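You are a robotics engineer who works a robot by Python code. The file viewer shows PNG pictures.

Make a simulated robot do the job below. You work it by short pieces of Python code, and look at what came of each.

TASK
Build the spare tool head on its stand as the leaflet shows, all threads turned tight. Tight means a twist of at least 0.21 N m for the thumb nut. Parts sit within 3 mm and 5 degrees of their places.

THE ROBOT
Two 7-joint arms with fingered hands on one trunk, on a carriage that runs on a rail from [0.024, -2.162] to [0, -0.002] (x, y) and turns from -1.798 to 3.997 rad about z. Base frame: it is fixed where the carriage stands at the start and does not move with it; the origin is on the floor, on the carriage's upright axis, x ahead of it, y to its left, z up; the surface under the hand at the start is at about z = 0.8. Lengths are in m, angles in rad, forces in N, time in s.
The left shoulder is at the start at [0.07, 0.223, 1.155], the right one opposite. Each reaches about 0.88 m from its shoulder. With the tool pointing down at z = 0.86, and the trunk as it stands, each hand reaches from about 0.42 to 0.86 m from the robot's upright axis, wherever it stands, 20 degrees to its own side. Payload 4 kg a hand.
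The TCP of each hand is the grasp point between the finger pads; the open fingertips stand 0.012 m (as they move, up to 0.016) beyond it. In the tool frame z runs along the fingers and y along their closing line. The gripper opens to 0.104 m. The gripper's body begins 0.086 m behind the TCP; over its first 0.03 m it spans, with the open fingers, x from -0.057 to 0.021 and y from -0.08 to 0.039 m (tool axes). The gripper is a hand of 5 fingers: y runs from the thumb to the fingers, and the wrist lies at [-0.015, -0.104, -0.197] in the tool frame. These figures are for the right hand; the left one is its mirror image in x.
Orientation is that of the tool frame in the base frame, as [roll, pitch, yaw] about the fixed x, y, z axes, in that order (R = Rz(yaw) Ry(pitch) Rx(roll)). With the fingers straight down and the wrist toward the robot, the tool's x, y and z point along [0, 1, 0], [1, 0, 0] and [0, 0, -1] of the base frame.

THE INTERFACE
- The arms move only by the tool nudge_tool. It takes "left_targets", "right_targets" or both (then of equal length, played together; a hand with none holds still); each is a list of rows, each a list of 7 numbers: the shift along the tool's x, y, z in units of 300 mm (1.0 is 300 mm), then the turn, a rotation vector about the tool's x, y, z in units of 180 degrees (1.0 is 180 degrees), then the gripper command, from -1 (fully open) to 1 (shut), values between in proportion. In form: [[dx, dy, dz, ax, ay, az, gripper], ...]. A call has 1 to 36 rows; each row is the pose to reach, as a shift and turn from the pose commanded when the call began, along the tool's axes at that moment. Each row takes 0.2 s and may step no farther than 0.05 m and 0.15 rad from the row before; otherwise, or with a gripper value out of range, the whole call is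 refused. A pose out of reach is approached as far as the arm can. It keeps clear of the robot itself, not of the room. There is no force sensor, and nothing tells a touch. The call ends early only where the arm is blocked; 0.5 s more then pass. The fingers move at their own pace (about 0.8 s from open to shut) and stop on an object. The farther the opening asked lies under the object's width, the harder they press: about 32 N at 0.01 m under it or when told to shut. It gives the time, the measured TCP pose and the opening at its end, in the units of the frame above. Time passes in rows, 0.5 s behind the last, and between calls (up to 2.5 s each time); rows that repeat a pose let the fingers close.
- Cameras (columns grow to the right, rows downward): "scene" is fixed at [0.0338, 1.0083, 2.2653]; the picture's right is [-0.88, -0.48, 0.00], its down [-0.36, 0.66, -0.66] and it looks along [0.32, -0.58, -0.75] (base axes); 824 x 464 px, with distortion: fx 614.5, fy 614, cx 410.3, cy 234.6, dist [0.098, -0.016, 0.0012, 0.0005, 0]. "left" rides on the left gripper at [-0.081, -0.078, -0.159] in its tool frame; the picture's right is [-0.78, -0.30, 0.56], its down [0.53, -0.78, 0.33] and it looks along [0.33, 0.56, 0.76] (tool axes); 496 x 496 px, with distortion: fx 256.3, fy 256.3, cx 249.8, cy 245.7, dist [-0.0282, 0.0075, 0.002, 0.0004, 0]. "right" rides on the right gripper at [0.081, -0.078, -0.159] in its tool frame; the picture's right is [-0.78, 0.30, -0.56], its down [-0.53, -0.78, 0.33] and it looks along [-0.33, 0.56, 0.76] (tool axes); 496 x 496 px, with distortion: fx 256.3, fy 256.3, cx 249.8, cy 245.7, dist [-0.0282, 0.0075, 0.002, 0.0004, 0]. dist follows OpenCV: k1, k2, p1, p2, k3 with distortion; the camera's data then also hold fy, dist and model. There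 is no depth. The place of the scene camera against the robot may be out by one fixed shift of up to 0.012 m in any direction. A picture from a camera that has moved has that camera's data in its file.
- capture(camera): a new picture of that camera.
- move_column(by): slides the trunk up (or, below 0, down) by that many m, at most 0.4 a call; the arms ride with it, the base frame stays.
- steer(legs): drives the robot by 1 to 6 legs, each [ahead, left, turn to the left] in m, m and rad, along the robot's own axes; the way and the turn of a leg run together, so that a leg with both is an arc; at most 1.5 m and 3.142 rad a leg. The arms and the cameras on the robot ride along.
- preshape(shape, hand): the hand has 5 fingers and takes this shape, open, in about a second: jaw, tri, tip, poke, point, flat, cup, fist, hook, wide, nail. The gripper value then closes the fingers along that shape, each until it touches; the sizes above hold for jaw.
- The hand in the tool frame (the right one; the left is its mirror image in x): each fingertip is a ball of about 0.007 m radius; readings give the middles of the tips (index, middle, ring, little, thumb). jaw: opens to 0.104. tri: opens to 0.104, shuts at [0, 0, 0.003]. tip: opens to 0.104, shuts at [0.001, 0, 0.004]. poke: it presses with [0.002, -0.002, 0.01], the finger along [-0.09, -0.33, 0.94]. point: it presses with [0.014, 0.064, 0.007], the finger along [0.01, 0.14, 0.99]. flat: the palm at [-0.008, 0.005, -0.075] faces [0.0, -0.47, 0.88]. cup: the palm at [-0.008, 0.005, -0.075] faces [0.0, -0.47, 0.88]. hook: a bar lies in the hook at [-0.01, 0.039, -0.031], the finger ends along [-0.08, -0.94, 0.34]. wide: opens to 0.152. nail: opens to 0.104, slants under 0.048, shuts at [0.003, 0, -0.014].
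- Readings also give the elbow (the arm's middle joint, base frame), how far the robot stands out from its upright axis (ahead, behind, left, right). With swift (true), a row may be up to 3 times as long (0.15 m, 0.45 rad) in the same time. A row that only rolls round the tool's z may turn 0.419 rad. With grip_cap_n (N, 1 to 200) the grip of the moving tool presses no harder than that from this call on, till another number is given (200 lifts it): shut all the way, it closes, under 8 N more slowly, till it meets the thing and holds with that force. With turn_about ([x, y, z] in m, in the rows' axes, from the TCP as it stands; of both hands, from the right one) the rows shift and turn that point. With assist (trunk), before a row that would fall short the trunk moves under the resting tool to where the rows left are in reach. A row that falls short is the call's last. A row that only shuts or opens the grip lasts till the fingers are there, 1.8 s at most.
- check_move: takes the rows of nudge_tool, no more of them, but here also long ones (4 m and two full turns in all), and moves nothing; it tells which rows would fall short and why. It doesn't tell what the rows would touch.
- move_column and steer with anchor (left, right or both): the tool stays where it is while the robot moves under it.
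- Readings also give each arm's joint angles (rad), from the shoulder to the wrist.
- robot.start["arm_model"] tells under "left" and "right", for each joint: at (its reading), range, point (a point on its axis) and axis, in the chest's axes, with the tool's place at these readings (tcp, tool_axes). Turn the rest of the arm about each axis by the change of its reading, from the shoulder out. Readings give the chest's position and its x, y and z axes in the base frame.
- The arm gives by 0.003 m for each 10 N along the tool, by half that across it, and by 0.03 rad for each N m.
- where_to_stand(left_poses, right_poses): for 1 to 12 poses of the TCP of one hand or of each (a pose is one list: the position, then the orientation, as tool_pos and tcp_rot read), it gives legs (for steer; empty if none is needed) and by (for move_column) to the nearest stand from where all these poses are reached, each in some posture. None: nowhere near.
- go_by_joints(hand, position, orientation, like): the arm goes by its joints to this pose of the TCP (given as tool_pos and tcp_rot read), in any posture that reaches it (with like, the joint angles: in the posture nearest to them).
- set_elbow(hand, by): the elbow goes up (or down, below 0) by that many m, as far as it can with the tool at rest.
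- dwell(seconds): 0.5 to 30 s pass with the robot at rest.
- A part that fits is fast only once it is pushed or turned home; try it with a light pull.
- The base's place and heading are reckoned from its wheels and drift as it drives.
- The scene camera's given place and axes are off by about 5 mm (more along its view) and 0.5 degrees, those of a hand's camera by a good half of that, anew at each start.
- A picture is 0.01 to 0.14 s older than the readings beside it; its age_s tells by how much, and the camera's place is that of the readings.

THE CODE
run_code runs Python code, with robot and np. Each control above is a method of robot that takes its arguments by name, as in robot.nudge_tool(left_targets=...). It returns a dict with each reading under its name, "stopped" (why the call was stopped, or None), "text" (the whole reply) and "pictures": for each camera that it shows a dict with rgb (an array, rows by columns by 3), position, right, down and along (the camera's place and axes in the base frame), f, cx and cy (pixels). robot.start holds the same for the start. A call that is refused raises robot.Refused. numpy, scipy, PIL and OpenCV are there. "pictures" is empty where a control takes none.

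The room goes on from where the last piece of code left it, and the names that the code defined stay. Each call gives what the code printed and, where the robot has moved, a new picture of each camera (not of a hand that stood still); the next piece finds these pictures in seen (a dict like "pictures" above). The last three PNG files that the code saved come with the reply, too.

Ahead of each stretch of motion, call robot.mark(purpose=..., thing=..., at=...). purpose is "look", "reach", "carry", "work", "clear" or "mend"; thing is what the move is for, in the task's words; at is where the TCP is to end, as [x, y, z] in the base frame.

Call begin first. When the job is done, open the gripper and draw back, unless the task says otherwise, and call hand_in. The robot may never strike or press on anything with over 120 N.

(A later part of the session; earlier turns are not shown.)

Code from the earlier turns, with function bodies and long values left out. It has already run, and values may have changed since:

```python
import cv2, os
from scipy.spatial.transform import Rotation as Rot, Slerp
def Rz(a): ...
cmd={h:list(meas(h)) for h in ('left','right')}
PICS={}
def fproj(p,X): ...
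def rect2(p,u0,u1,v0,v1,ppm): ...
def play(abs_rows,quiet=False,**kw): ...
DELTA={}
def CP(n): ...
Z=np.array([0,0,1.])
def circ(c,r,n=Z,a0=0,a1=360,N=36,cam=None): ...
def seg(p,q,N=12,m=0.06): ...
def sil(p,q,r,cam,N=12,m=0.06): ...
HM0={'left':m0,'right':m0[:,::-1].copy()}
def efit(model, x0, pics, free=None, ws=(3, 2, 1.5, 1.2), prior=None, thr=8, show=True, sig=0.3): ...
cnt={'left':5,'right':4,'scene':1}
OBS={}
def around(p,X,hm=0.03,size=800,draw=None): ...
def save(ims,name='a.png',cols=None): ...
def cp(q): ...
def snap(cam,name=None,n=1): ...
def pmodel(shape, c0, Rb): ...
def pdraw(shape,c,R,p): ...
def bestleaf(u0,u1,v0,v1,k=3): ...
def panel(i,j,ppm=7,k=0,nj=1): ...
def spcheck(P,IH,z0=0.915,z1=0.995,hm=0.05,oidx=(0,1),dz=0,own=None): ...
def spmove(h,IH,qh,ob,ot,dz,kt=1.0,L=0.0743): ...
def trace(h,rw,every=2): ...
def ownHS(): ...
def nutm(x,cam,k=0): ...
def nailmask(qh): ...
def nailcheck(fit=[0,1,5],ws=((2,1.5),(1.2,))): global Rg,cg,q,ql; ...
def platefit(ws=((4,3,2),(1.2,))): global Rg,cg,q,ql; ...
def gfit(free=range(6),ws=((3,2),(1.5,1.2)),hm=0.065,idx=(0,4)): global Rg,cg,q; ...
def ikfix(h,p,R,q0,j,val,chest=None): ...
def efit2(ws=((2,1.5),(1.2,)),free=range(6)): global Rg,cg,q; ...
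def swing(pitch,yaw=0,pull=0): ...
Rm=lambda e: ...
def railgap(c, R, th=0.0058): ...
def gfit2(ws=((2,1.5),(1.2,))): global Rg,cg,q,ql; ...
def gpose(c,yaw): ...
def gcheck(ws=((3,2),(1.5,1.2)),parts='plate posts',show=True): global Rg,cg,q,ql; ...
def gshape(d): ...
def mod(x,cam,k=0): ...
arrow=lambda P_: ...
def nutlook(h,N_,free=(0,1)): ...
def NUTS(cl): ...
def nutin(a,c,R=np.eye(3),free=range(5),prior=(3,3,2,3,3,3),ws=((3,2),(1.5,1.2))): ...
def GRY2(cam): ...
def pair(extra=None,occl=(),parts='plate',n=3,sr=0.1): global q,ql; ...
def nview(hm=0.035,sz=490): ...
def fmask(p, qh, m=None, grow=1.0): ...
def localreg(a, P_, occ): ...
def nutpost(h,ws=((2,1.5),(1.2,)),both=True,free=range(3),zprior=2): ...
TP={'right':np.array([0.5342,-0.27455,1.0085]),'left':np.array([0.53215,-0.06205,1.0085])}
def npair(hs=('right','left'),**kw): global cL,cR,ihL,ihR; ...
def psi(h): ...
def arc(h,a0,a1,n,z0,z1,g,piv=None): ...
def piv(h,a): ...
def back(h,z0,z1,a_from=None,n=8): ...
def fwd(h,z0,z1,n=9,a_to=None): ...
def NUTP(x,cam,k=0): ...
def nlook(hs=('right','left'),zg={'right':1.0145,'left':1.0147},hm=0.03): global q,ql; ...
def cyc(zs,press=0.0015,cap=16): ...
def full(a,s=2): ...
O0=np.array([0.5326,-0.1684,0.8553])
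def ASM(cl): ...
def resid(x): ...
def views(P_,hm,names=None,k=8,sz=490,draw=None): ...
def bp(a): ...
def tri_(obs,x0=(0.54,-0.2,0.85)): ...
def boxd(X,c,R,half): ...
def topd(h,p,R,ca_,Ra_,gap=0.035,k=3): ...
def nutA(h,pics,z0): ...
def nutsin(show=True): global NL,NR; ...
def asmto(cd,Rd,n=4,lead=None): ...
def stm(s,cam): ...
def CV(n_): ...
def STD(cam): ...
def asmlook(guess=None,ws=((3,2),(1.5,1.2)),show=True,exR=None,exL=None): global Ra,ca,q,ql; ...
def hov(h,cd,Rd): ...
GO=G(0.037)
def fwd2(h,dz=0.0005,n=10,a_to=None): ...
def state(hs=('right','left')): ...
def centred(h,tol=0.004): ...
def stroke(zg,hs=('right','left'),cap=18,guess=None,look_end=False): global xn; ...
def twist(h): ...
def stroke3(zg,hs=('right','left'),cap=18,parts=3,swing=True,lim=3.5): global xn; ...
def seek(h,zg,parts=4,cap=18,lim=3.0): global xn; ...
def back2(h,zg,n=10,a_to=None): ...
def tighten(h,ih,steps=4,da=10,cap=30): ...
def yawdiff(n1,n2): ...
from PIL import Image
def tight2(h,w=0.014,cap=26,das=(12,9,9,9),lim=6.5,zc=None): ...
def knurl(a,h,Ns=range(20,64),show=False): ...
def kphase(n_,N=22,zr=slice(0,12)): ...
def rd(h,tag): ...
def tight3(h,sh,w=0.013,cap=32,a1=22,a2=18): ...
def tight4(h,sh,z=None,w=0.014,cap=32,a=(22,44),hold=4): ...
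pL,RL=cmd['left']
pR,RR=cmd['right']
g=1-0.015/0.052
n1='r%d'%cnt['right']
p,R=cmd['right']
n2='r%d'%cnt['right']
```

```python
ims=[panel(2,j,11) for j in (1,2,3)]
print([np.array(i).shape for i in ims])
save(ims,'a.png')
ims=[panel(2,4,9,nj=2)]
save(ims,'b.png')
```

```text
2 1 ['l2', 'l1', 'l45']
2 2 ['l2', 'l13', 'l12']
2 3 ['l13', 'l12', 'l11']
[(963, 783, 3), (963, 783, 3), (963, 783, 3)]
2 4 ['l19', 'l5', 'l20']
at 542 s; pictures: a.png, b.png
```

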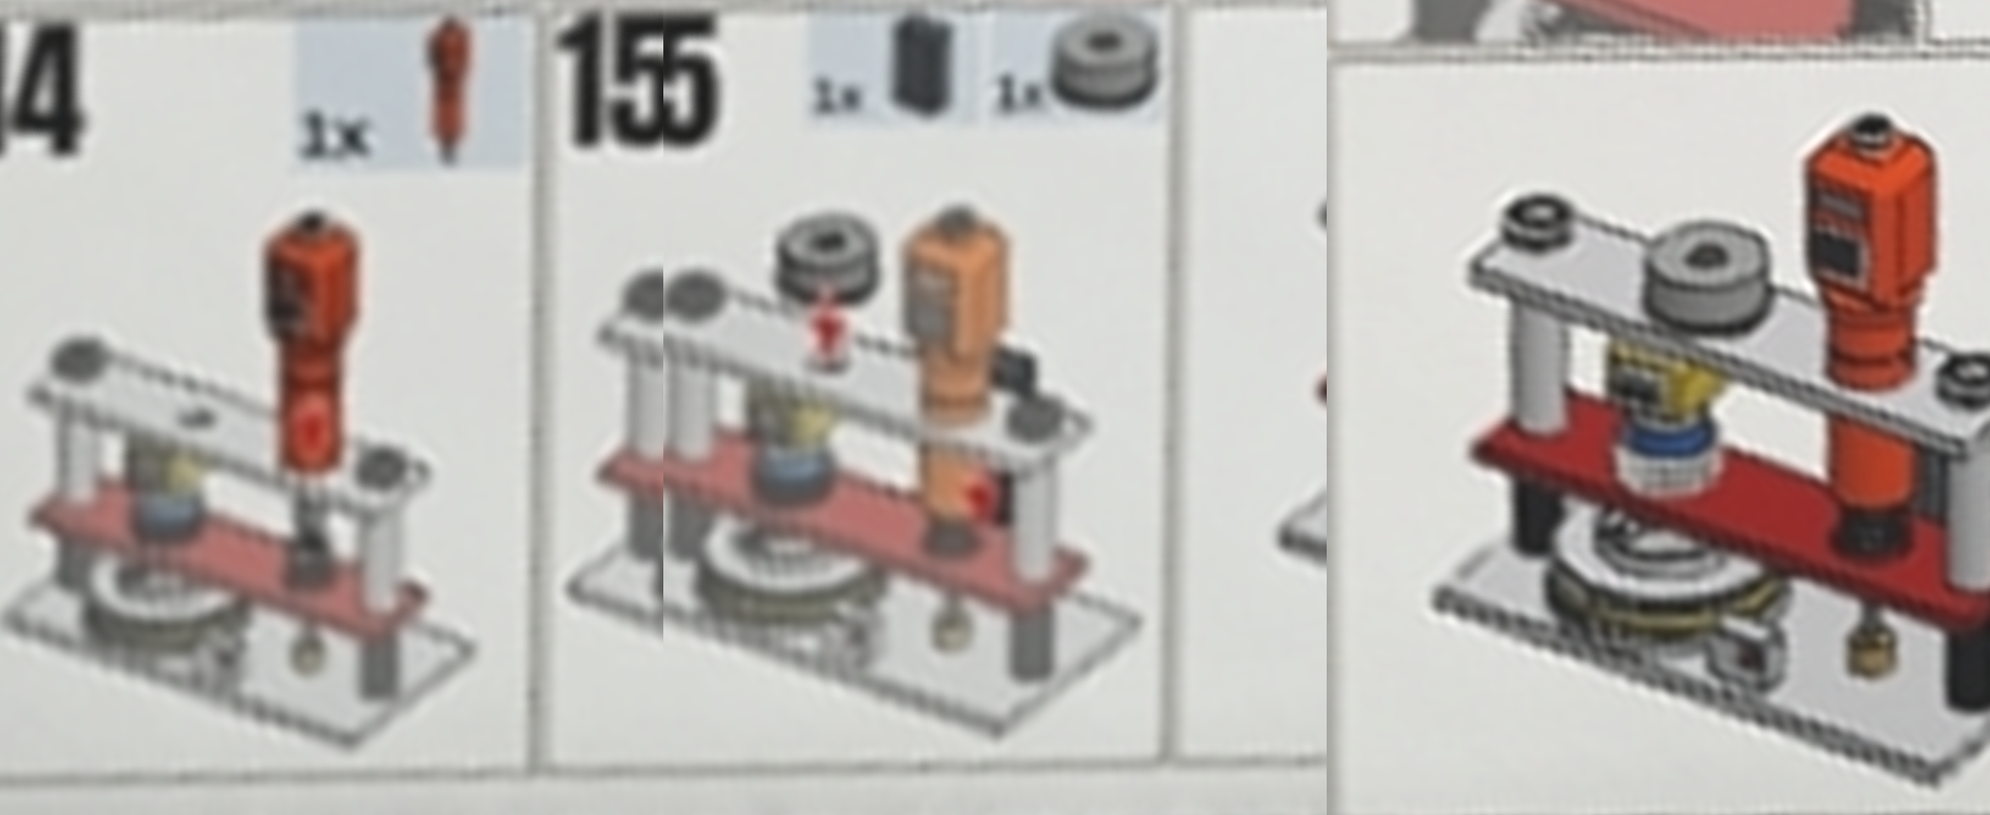

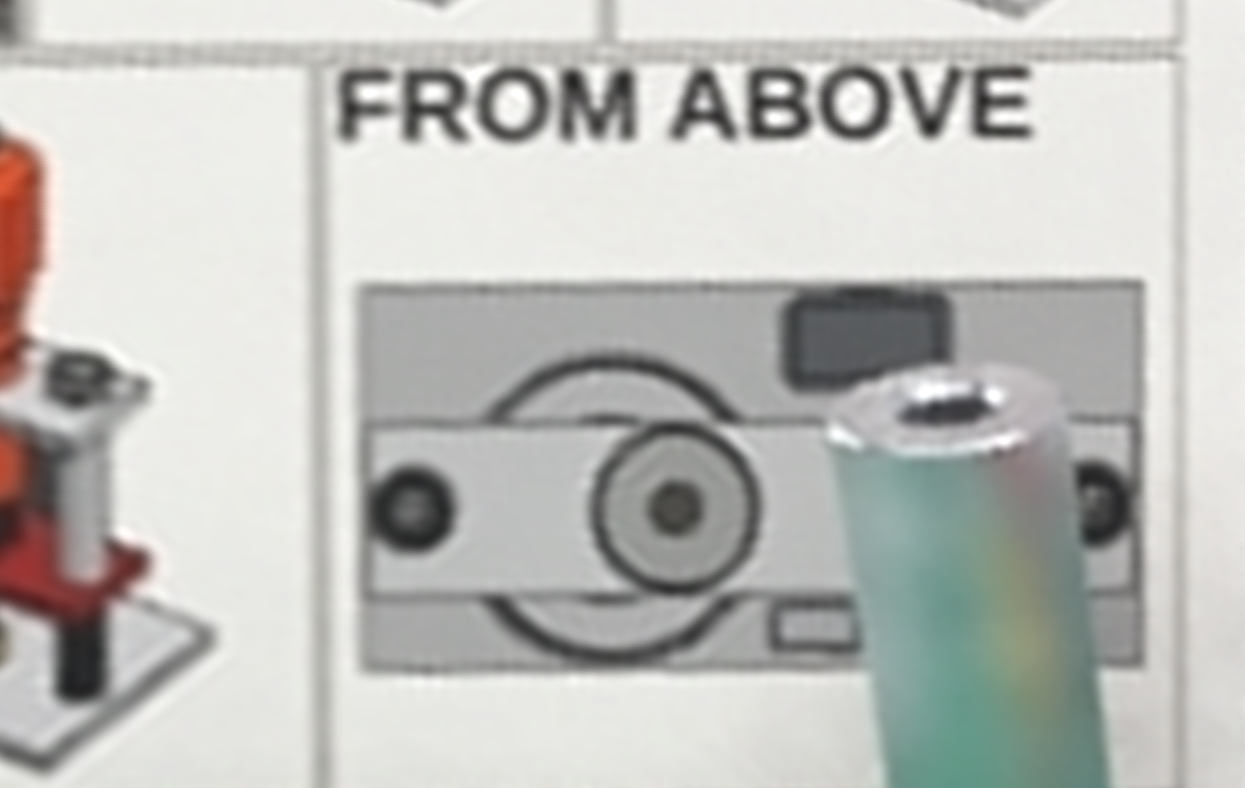

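```python
print(OBS.keys()); print({k:OBS[k] for k in OBS if k in('ctrl','battery','driver','screwdriver','sd')})
L=[]
for n_ in PICS:
    if n_[0] not in 'lr' or not n_[1:].isdigit(): continue
    a=CP(n_);X=np.array([[0.715,-0.44,0.82],[0.745,-0.63,0.81]]);d=(X-a['position'])@a['along']
    if d.min()<0.05: continue
    uv=fproj(a,X)
    if (uv<5).any() or (uv>490).any(): continue
    m=HM0[a['hand']];k=np.linspace(uv[0],uv[1],10).astype(int)
    if m[k[:,1],k[:,0]].mean()>0.25: continue
    L.append((round(float(np.linalg.norm(uv[0]-uv[1]))),n_,(a['position']*1e3).round().tolist()))
print(sorted(L)[::-1][:25])
```

```text
dict_keys(['table', 'wall', 'stand', 'postL', 'postR', 'ringlight', 'block', 'tray', 'ctrl', 'changer', 'sensor', 'nozzle', 'bit', 'spL', 'spR', 'railR', 'railL', 'pin0', 'pin1', 'pin2', 'pin3', 'pin4', 'red', 'boss', 'lens', 'lenstop', 'spring', 'bluering', 'cube', 'leaflet', 'battery', 'silR', 'silL', 'grey'])
{'ctrl': ('c', array([ 0.59, -0.36]), 0.028, 0.799, 0.89), 'battery': ('c', array([ 0.59, -0.36]), 0.022, 0.799, 0.895)}
[(122, 'l77', [438.0, -272.0, 1113.0]), (118, 'l79', [430.0, -264.0, 1098.0]), (117, 'l78', [429.0, -264.0, 1103.0]), (110, 'r18', [362.0, -411.0, 1023.0]), (110, 'r17', [362.0, -412.0, 1025.0]), (105, 'r19', [362.0, -411.0, 1052.0]), (103, 'r16', [359.0, -413.0, 1063.0]), (89, 'l105', [417.0, -282.0, 1137.0]), (88, 'r40', [359.0, -312.0, 1018.0]), (88, 'r39', [360.0, -310.0, 1016.0]), (85, 'r38', [358.0, -312.0, 1052.0]), (84, 'r41', [359.0, -313.0, 1076.0]), (80, 'l191', [417.0, -80.0, 1166.0]), (80, 'l104', [416.0, -283.0, 1223.0]), (79, 'l193', [414.0, -84.0, 1166.0]), (79, 'l192', [414.0, -84.0, 1166.0]), (79, 'l103', [418.0, -281.0, 1233.0]), (79, 'l102', [421.0, -283.0, 1239.0]), (77, 'l93', [415.0, -132.0, 1100.0]),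 (76, 'l92', [415.0, -132.0, 1112.0]), (76, 'l91', [416.0, -131.0, 1118.0]), (74, 'l90', [419.0, -126.0, 1125.0]), (73, 'l47', [451.0, -61.0, 1242.0]), (71, 'l43', [321.0, -3.0, 955.0]), (71, 'l42', [321.0, -4.0, 955.0])]
at 542 s; pictures: none, as the robot has not moved
```

```python
X=np.array([0.728,-0.53,0.815]);ims=[]
for n_ in ['r170','r192','r194','r209','l77','r18','l105','l197']:
    a=CP(n_);im=np.array(around(a,X,0.125,660)).copy();cv2.putText(im,n_,(10,640),0,1,(255,0,0),2);ims.append(im)
    print(n_,(a['position']*1e3).round(),n_ in DELTA)
save(ims[:6],'a.png',cols=3);save(ims[6:],'b.png')
```

```text
r170 [ 525. -161. 1179.] True
r192 [ 525. -160. 1175.] True
r194 [ 526. -161. 1175.] True
r209 [ 418. -286. 1171.] True
l77 [ 438. -272. 1113.] True
r18 [ 362. -411. 1023.] True
l105 [ 417. -282. 1137.] True
l197 [ 448.   15. 1168.] True
at 542 s; pictures: a.png, b.png
```

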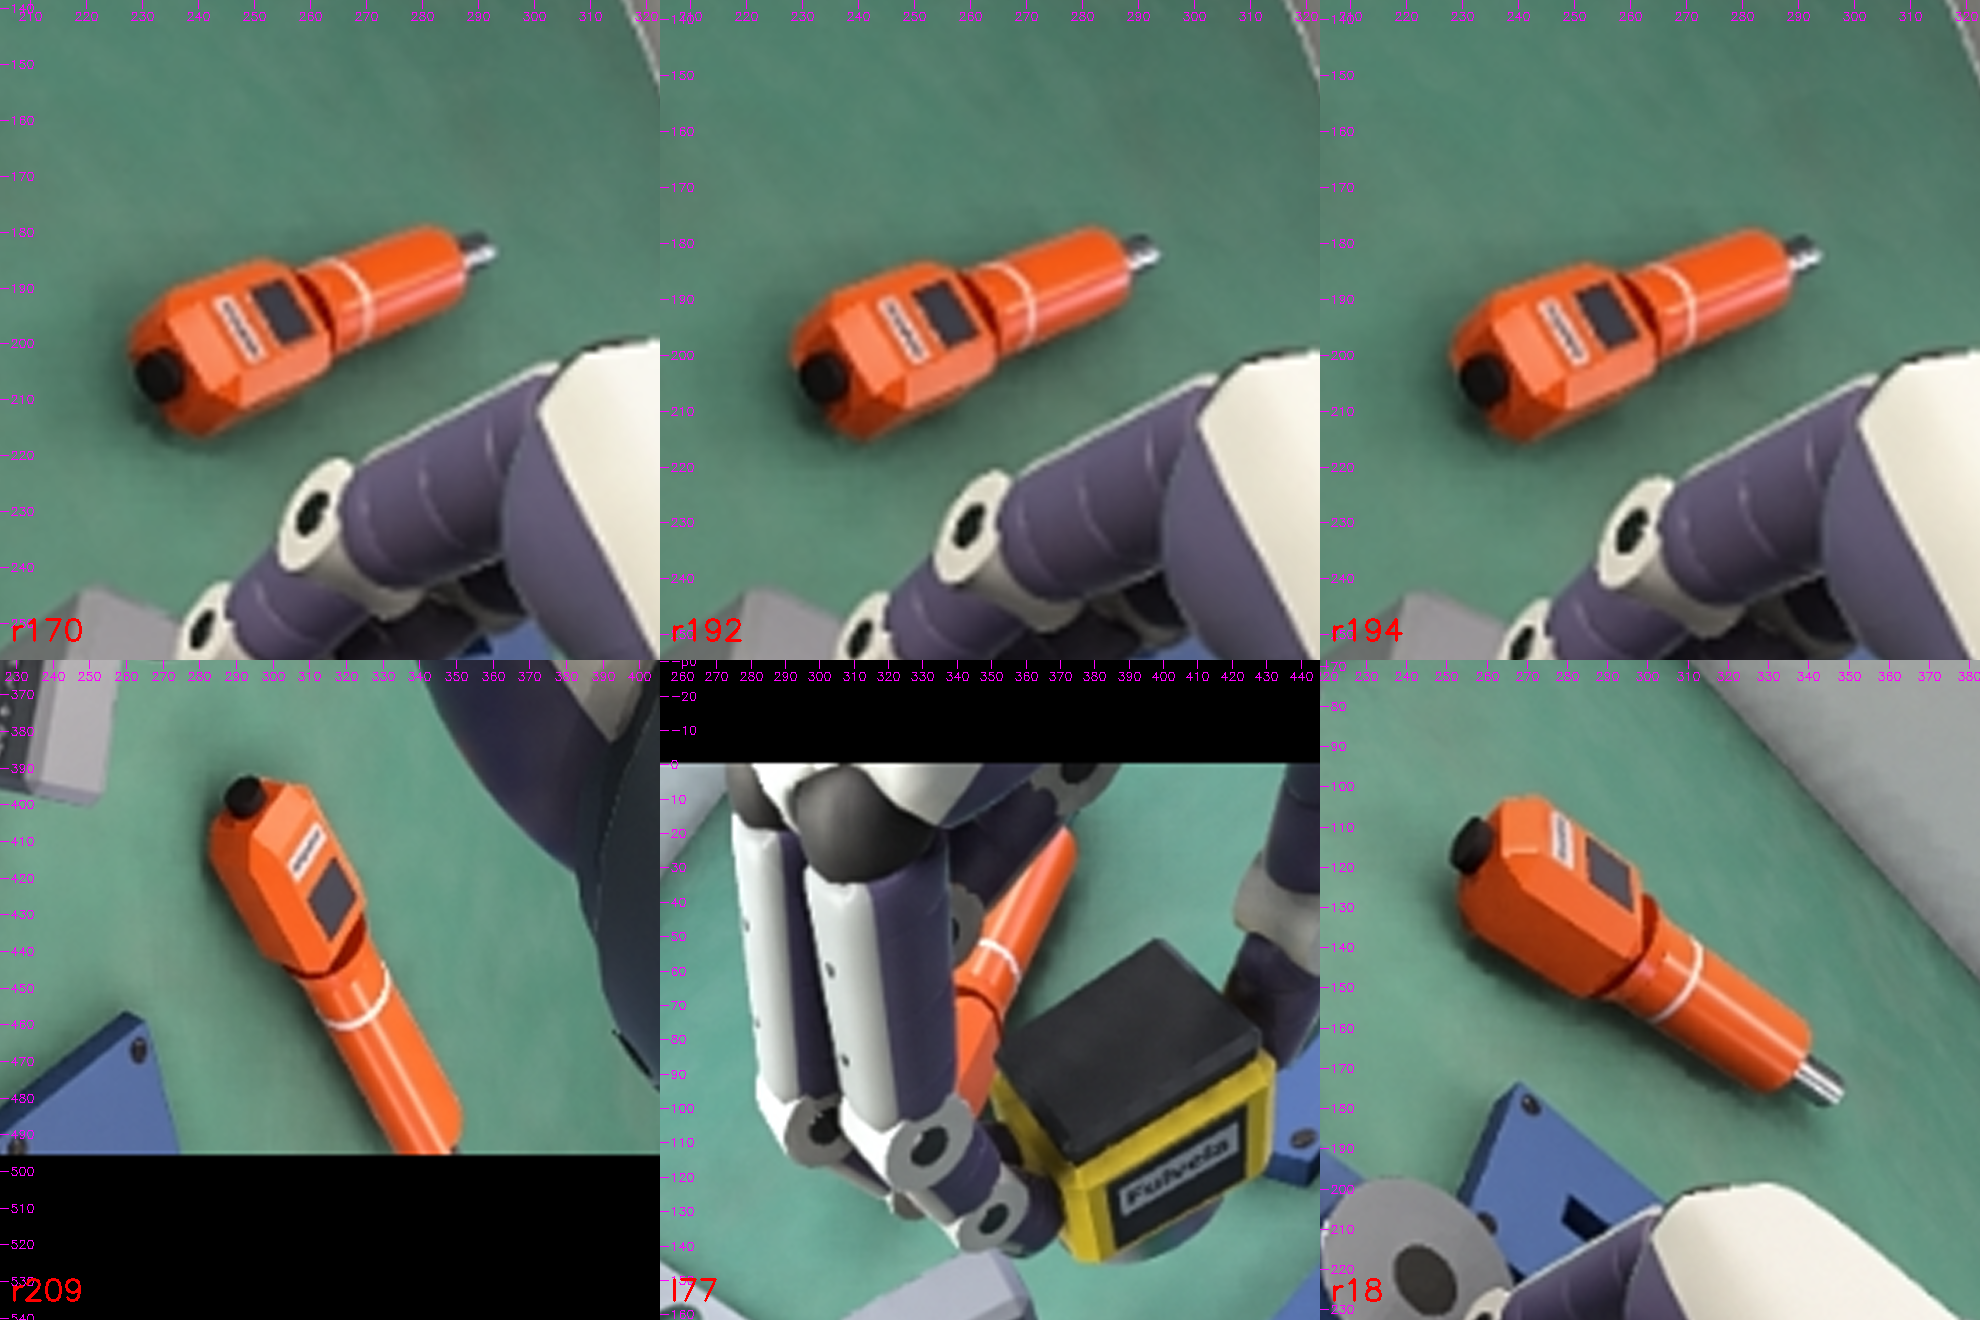

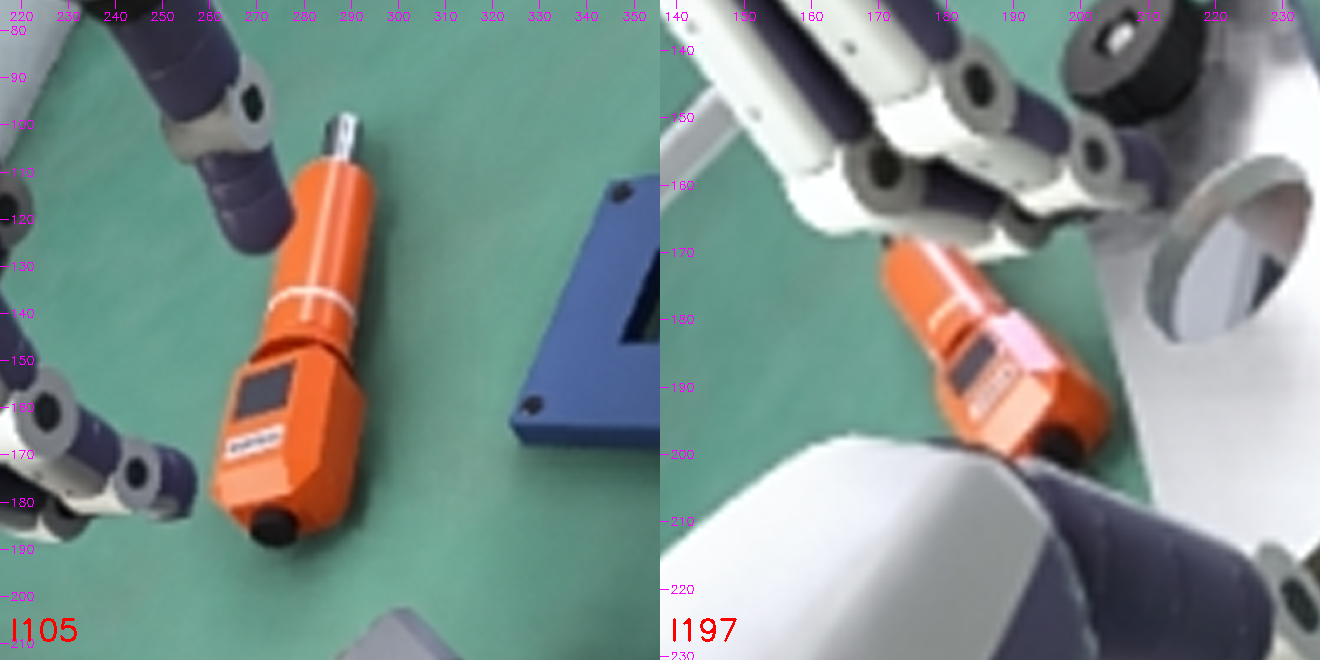

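```python
print('btn',tri_([('r192',(233.7,204.2)),('r18',(255.3,114.3)),('l105',(273.5,186)),('r209',(292.7,397))],(0.72,-0.44,0.82)))
print('tip',tri_([('r192',(291.6,181)),('r18',(345.5,175.5)),('l105',(289,100.5))],(0.74,-0.62,0.82)))
print('disp',tri_([('r192',(256.2,193)),('r18',(290.3,122.3)),('l105',(271.5,156.5)),('r209',(317.5,425.7))],(0.72,-0.5,0.84)))
print('label',tri_([('r192',(248.3,196)),('r18',(278.7,112.8)),('l105',(269.5,167.5)),('r209',(309.3,412.3))],(0.72,-0.5,0.84)))
```

```text
btn (array([ 706. , -439.2,  821.1]), array([ 170.6, -316.3,  -34.1]), np.float64(0.3))
tip (array([ 771.3, -634.1,  815. ]), array([ 234.1, -511.8,  -40.3]), np.float64(0.4))
disp (array([ 721.3, -485.1,  840.5]), array([ 185.5, -362.4,  -14.8]), np.float64(0.8))
label (array([ 712.7, -462.1,  842.1]), array([ 177.1, -339.3,  -13.1]), np.float64(0.3))
at 542 s; pictures: none, as the robot has not moved
```

```python
zt=np.array([-65.3,194.9,6.1]);zt/=np.linalg.norm(zt);xt=Z-zt*(Z@zt);xt/=np.linalg.norm(xt);RSD0=np.c_[xt,np.cross(zt,xt),zt];CSD0=np.array([0.7713,-0.6341,0.815])
def loc(obs,x0): return (RSD0.T@(tri_(obs,x0)[0]-CSD0*1e3)).round(1)
print(RSD0.T@(np.array([721.3,-485.1,840.5])-CSD0*1e3),RSD0.T@(np.array([712.7,-462.1,842.1])-CSD0*1e3))
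# parameters (mm): rn,ln,rb,zring,hy,hx,ch,z0,z1,ru,L,dz0,dz1,dw,lz0,lz1,lw
SDP=dict(rn=7,ln=24,rb=17,zr=108,hy=22,hx=22,ch=6,z0=138,z1=184,ru=8,L=205.6,dz0=144,dz1=171,dw=10,lz0=177,lz1=187,lw=12)
def sdshape(P,nose=True,head=True):
    P={k:v/1e3 for k,v in P.items()};z=lambda t:np.array([0,0,t])
    def sh(cam):
        L=[]
        if nose:
            L+=sil(z(0.001),z(P['ln']*0.6),P['rn'],cam,5)
            L+=[circ(z(0),P['rn'],Z,a0=-70,a1=70,N=6,cam=cam)] if cam[2]>0 else [circ(z(0),P['rn'],Z,N=10)]
        L+=sil(z(P['ln']+0.006),z(P['zr']+0.004),P['rb'],cam,22)
        L+=[circ(z(P['ln']),P['rb'],Z,a0=-70,a1=70,N=12,cam=cam)]
        if head:
            if cam[2]>P['L']-0.02: L+=[circ(z(P['L']),P['ru'],Z,a0=100,a1=260,N=8,cam=cam)]
            a,b,c=P['hx'],P['hy'],P['ch'];V=np.array([[a,b-c],[a-c,b],[-a+c,b],[-a,b-c],[-a,-b+c],[-a+c,-b],[a-c,-b],[a,-b+c]])
            vis=[]
            for i in range(8):
                e=V[(i+1)%8]-V[i];n=np.array([e[1],-e[0]]);vis.append(n@(cam[:2]-V[i])>0)
            for i in range(8):
                if vis[i] or vis[i-1]: L.append(seg(np.r_[V[i],P['z0']],np.r_[V[i],P['z1']],10))
            if cam[0]>a+0.01:
                for z0,z1,w in((P['dz0'],P['dz1'],P['dw']),(P['lz0'],P['lz1'],P['lw'])):
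                    Q=[[a,-w,z0],[a,w,z0],[a,w,z1],[a,-w,z1]]
                    L+=[seg(Q[i],Q[(i+1)%4],6,0.15) for i in range(4)]
        return L
    return sh
names=['r192','r18','l105','r209'];pics=[cp(CP(n_)) for n_ in names]
save([around(CP(n_),X,0.115,900,draw=[pdraw(sdshape(SDP),CSD0,RSD0,CP(n_))]) for n_ in names],'a.png',cols=2)
```

```text
[ 20.8267  -0.0744 157.8528] [ 21.698   -0.9221 182.43  ]
at 542 s; pictures: a.png
```

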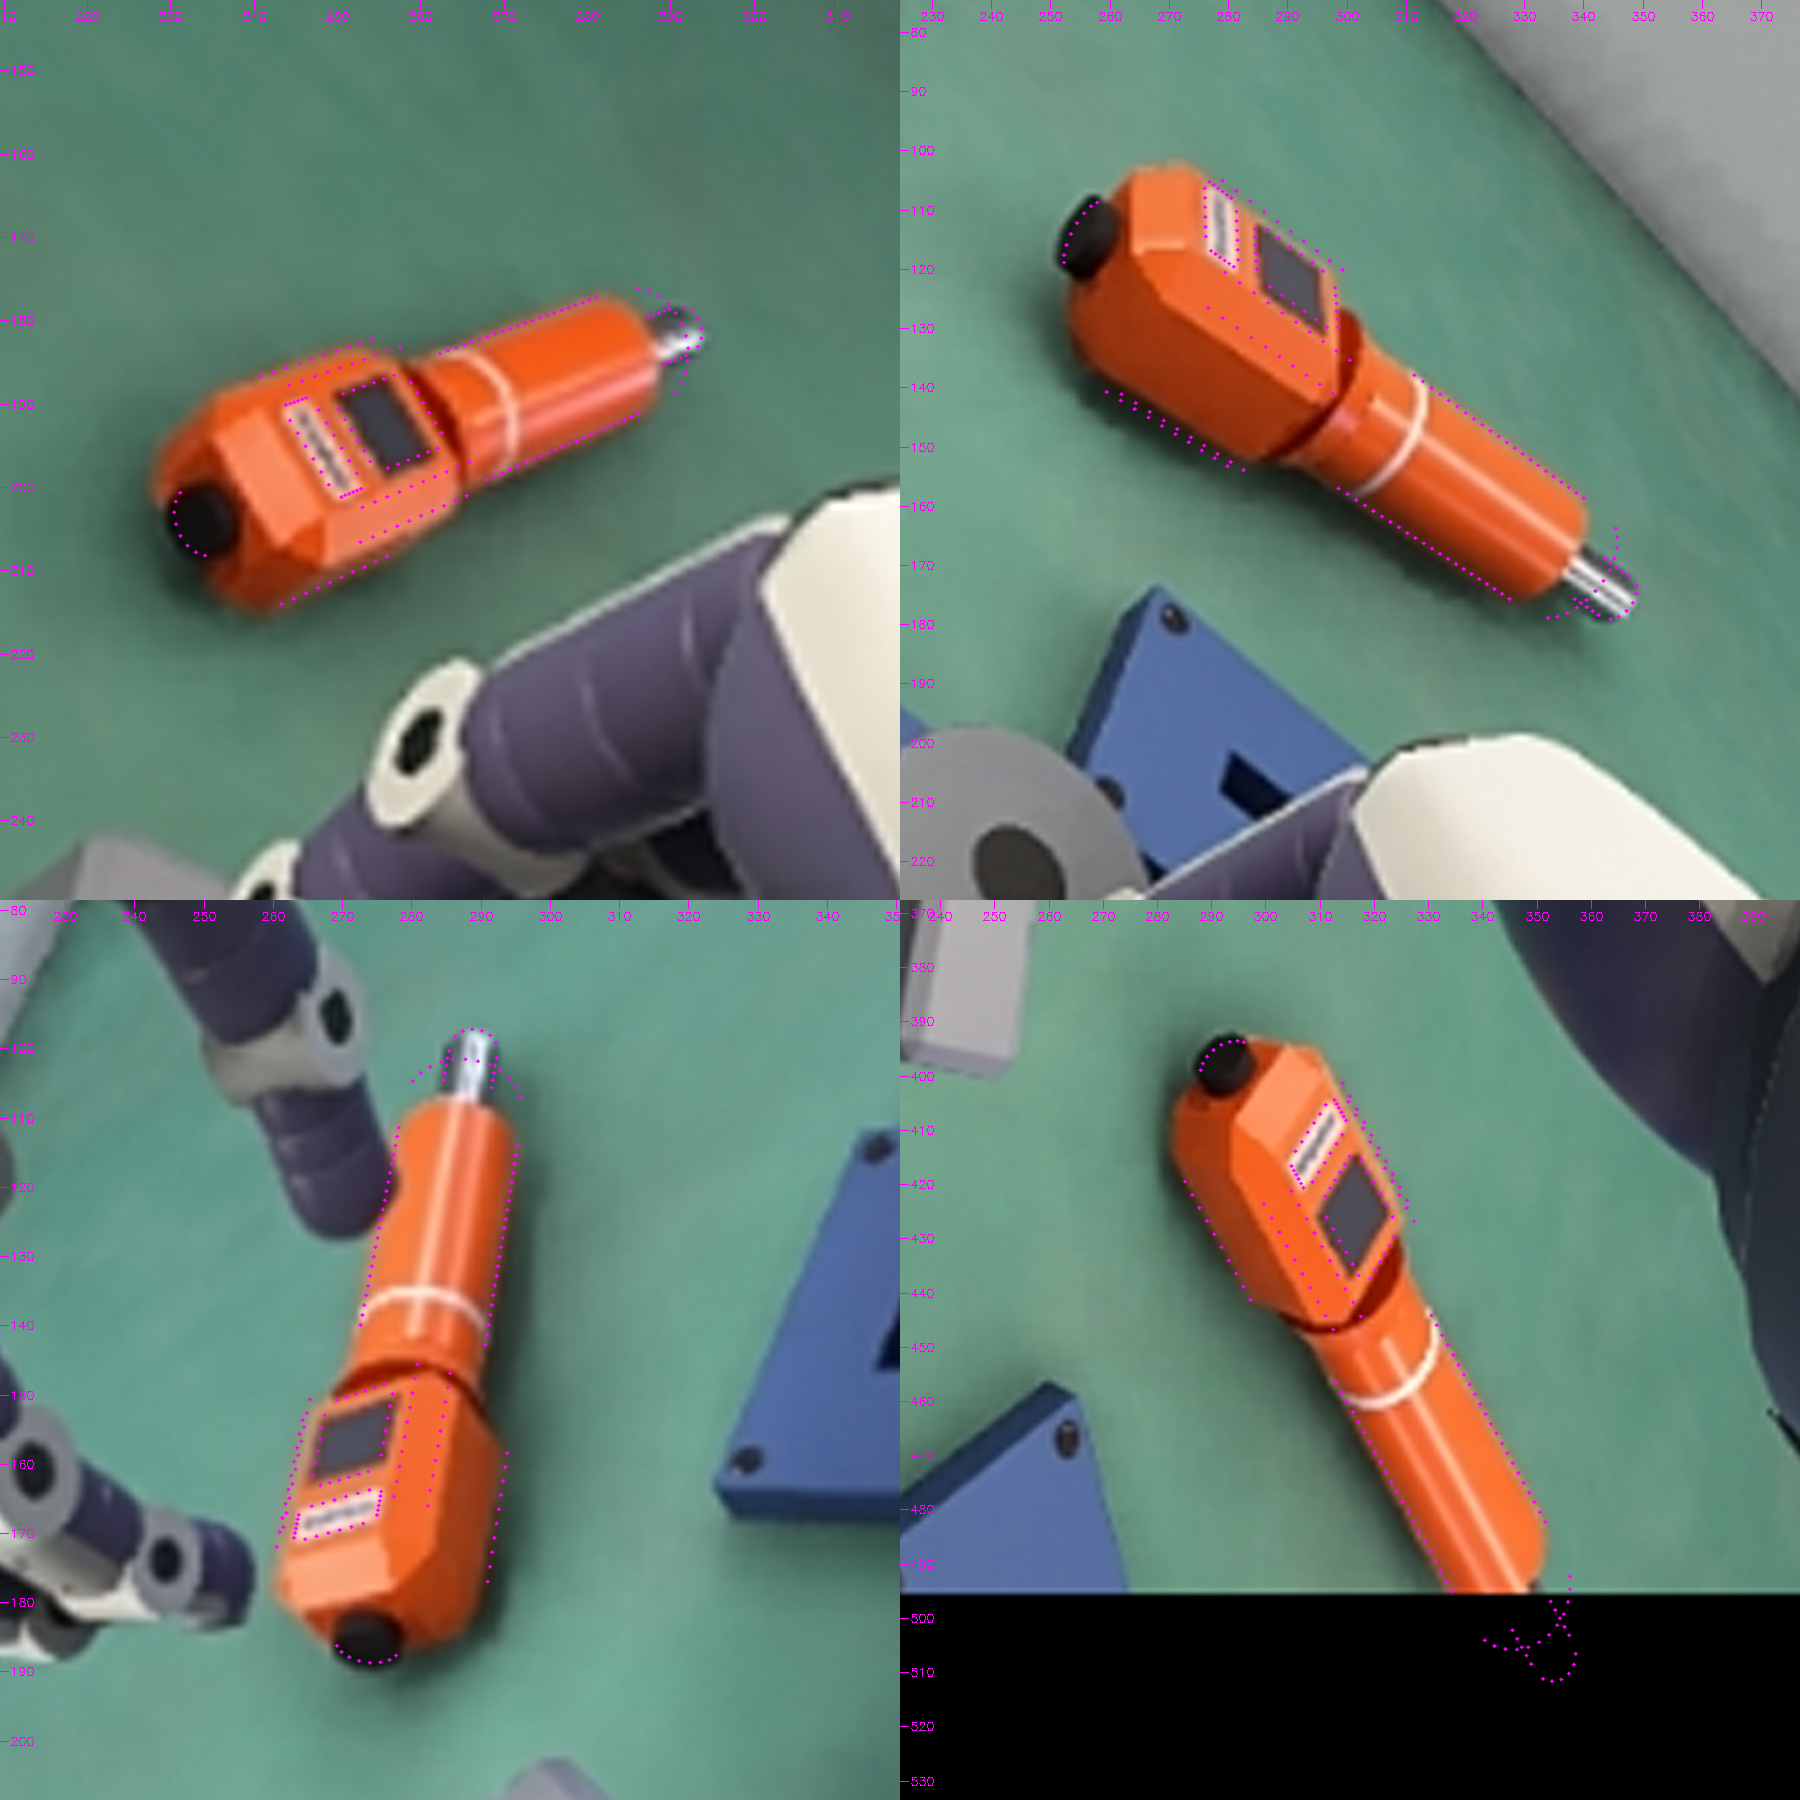

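```python
SDP.update(rn=8,ln=40,rb=17,ch=9,hx=21.3,hy=22,z0=143,z1=192,L=207,ru=8.3,dz0=146,dz1=170,lz0=178,lz1=187)
keys=['rn','ln','rb','hy','hx','ch','ru','L','dz0','dz1','dw','lz0','lz1','lw']
def sdfit(P,c,R,pics,ws,keys=keys):
    def model(x,cam,k=0):
        P2=dict(P);P2.update(zip(keys,x[6:]));return pmodel(sdshape(P2),c,R)(x[:6],cam)
    x=efit(model,np.r_[c*1e3,0,0,0,[P[k] for k in keys]],pics,ws=ws,prior=[3]*6+[3]*len(keys),show=False)
    P=dict(P);P.update(zip(keys,x[6:].round(2)));return P,x[:3]/1e3,Rot.from_rotvec(np.radians(x[3:6])).as_matrix()@R
names=['r192','r18','l105','r209','r170','r40'];pics=[cp(CP(n_)) for n_ in names]
CSD,RSD=CSD0,RSD0
for ws in((2,),(1.5,),(1.2,),(1.0,)):
    try: SDP,CSD,RSD=sdfit(SDP,CSD,RSD,pics,ws)
    except Exception as e: print('err',e)
print({k:float(v) for k,v in SDP.items()},CSD*1e3,RSD.round(3))
save([around(CP(n_),X,0.115,900,draw=[pdraw(sdshape(SDP),CSD,RSD,CP(n_))]) for n_ in names[:4]],'a.png',cols=2)
```

```text
{'rn': 7.65, 'ln': 38.16, 'rb': 17.56, 'zr': 108.0, 'hy': 22.9, 'hx': 22.05, 'ch': 10.52, 'z0': 143.0, 'z1': 192.0, 'ru': 8.17, 'L': 206.82, 'dz0': 147.69, 'dz1': 168.59, 'dw': 11.66, 'lz0': 176.12, 'lz1': 185.86, 'lw': 12.36} [ 771.1934 -633.3786  813.801 ] [[ 0.     0.948 -0.319]
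 [-0.032  0.318  0.947]
 [ 0.999  0.01   0.031]]
at 542 s; pictures: a.png
```

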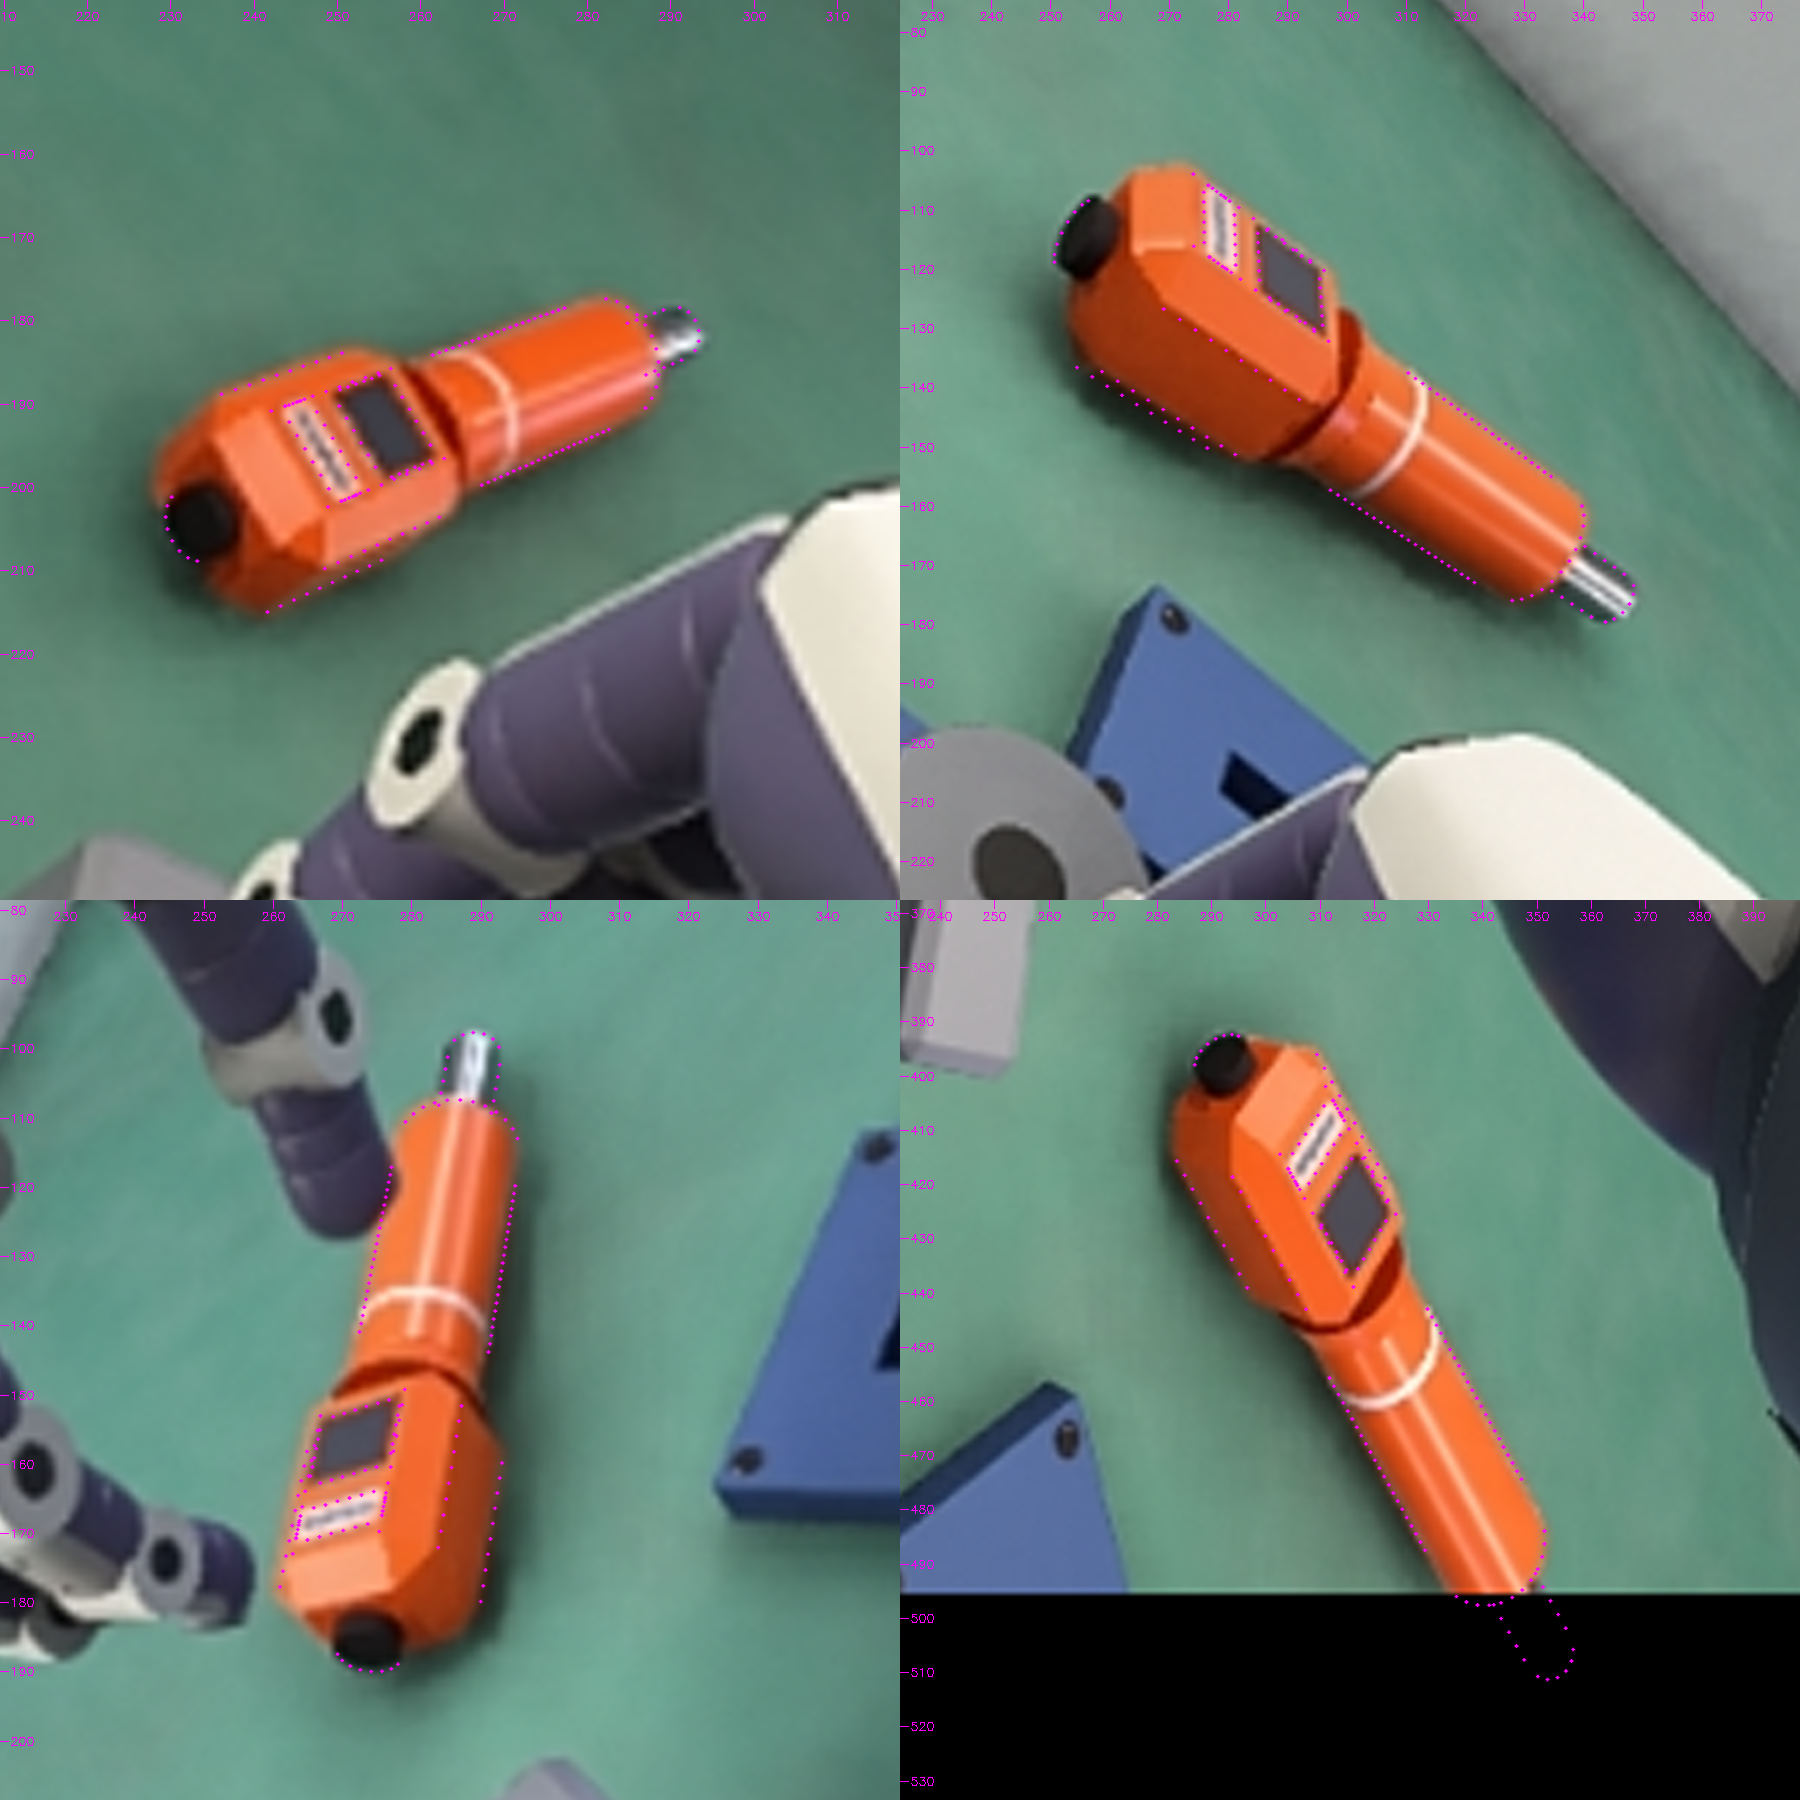

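```python
print(OBS['red'],OBS['boss'],OBS['spring'],OBS['grey'],OBS['silL'],OBS['nozzle'],OBS['bit'])
u0=0.015+3*0.1617+0.01;v0=0.125+2*0.287;b=(u0,u0+0.24,v0+0.0,v0+0.292)
ns=bestleaf(*b);print(ns[:6])
ims=[np.array(rect2(CP(n_),*b,16)).astype(float) for n_ in ns[:4]]
print(ims[0].shape)
FIN=ims[0].astype('uint8')
im=FIN.copy()
for x_ in range(0,im.shape[1],100): cv2.putText(im,str(x_),(x_,15),0,0.5,(255,0,255),1);im[:25,x_]=(255,0,255)
for y_ in range(0,im.shape[0],100): cv2.putText(im,str(y_),(0,y_),0,0.5,(255,0,255),1);im[y_,:25]=(255,0,255)
Image.fromarray(im).save('a.png')
```

```text
('b', array([ 0.5338, -0.1688]), array([0.027, 0.12 ]), 0.9053, 0.9125, 0.54) ('c', array([ 0.5342, -0.225 ]), 0.016, 0.9125, 0.917) ('c', array([ 0.5342, -0.2249]), 0.012, 0.9125, 0.938) ('b', array([ 0.533 , -0.1683]), array([0.0272, 0.1208]), 0.988, 0.9952, 0.52) ('c', array([ 0.532 , -0.0623]), 0.011, 0.9125, 0.9885) ('c', array([ 0.5335, -0.2247]), 0.009, 0.855, 0.8693) ('c', array([ 0.5335, -0.2247]), 0.004, 0.869, 0.919)
['l108', 'l14', 'l107']
(1378, 1593, 3)
at 542 s; pictures: a.png
```

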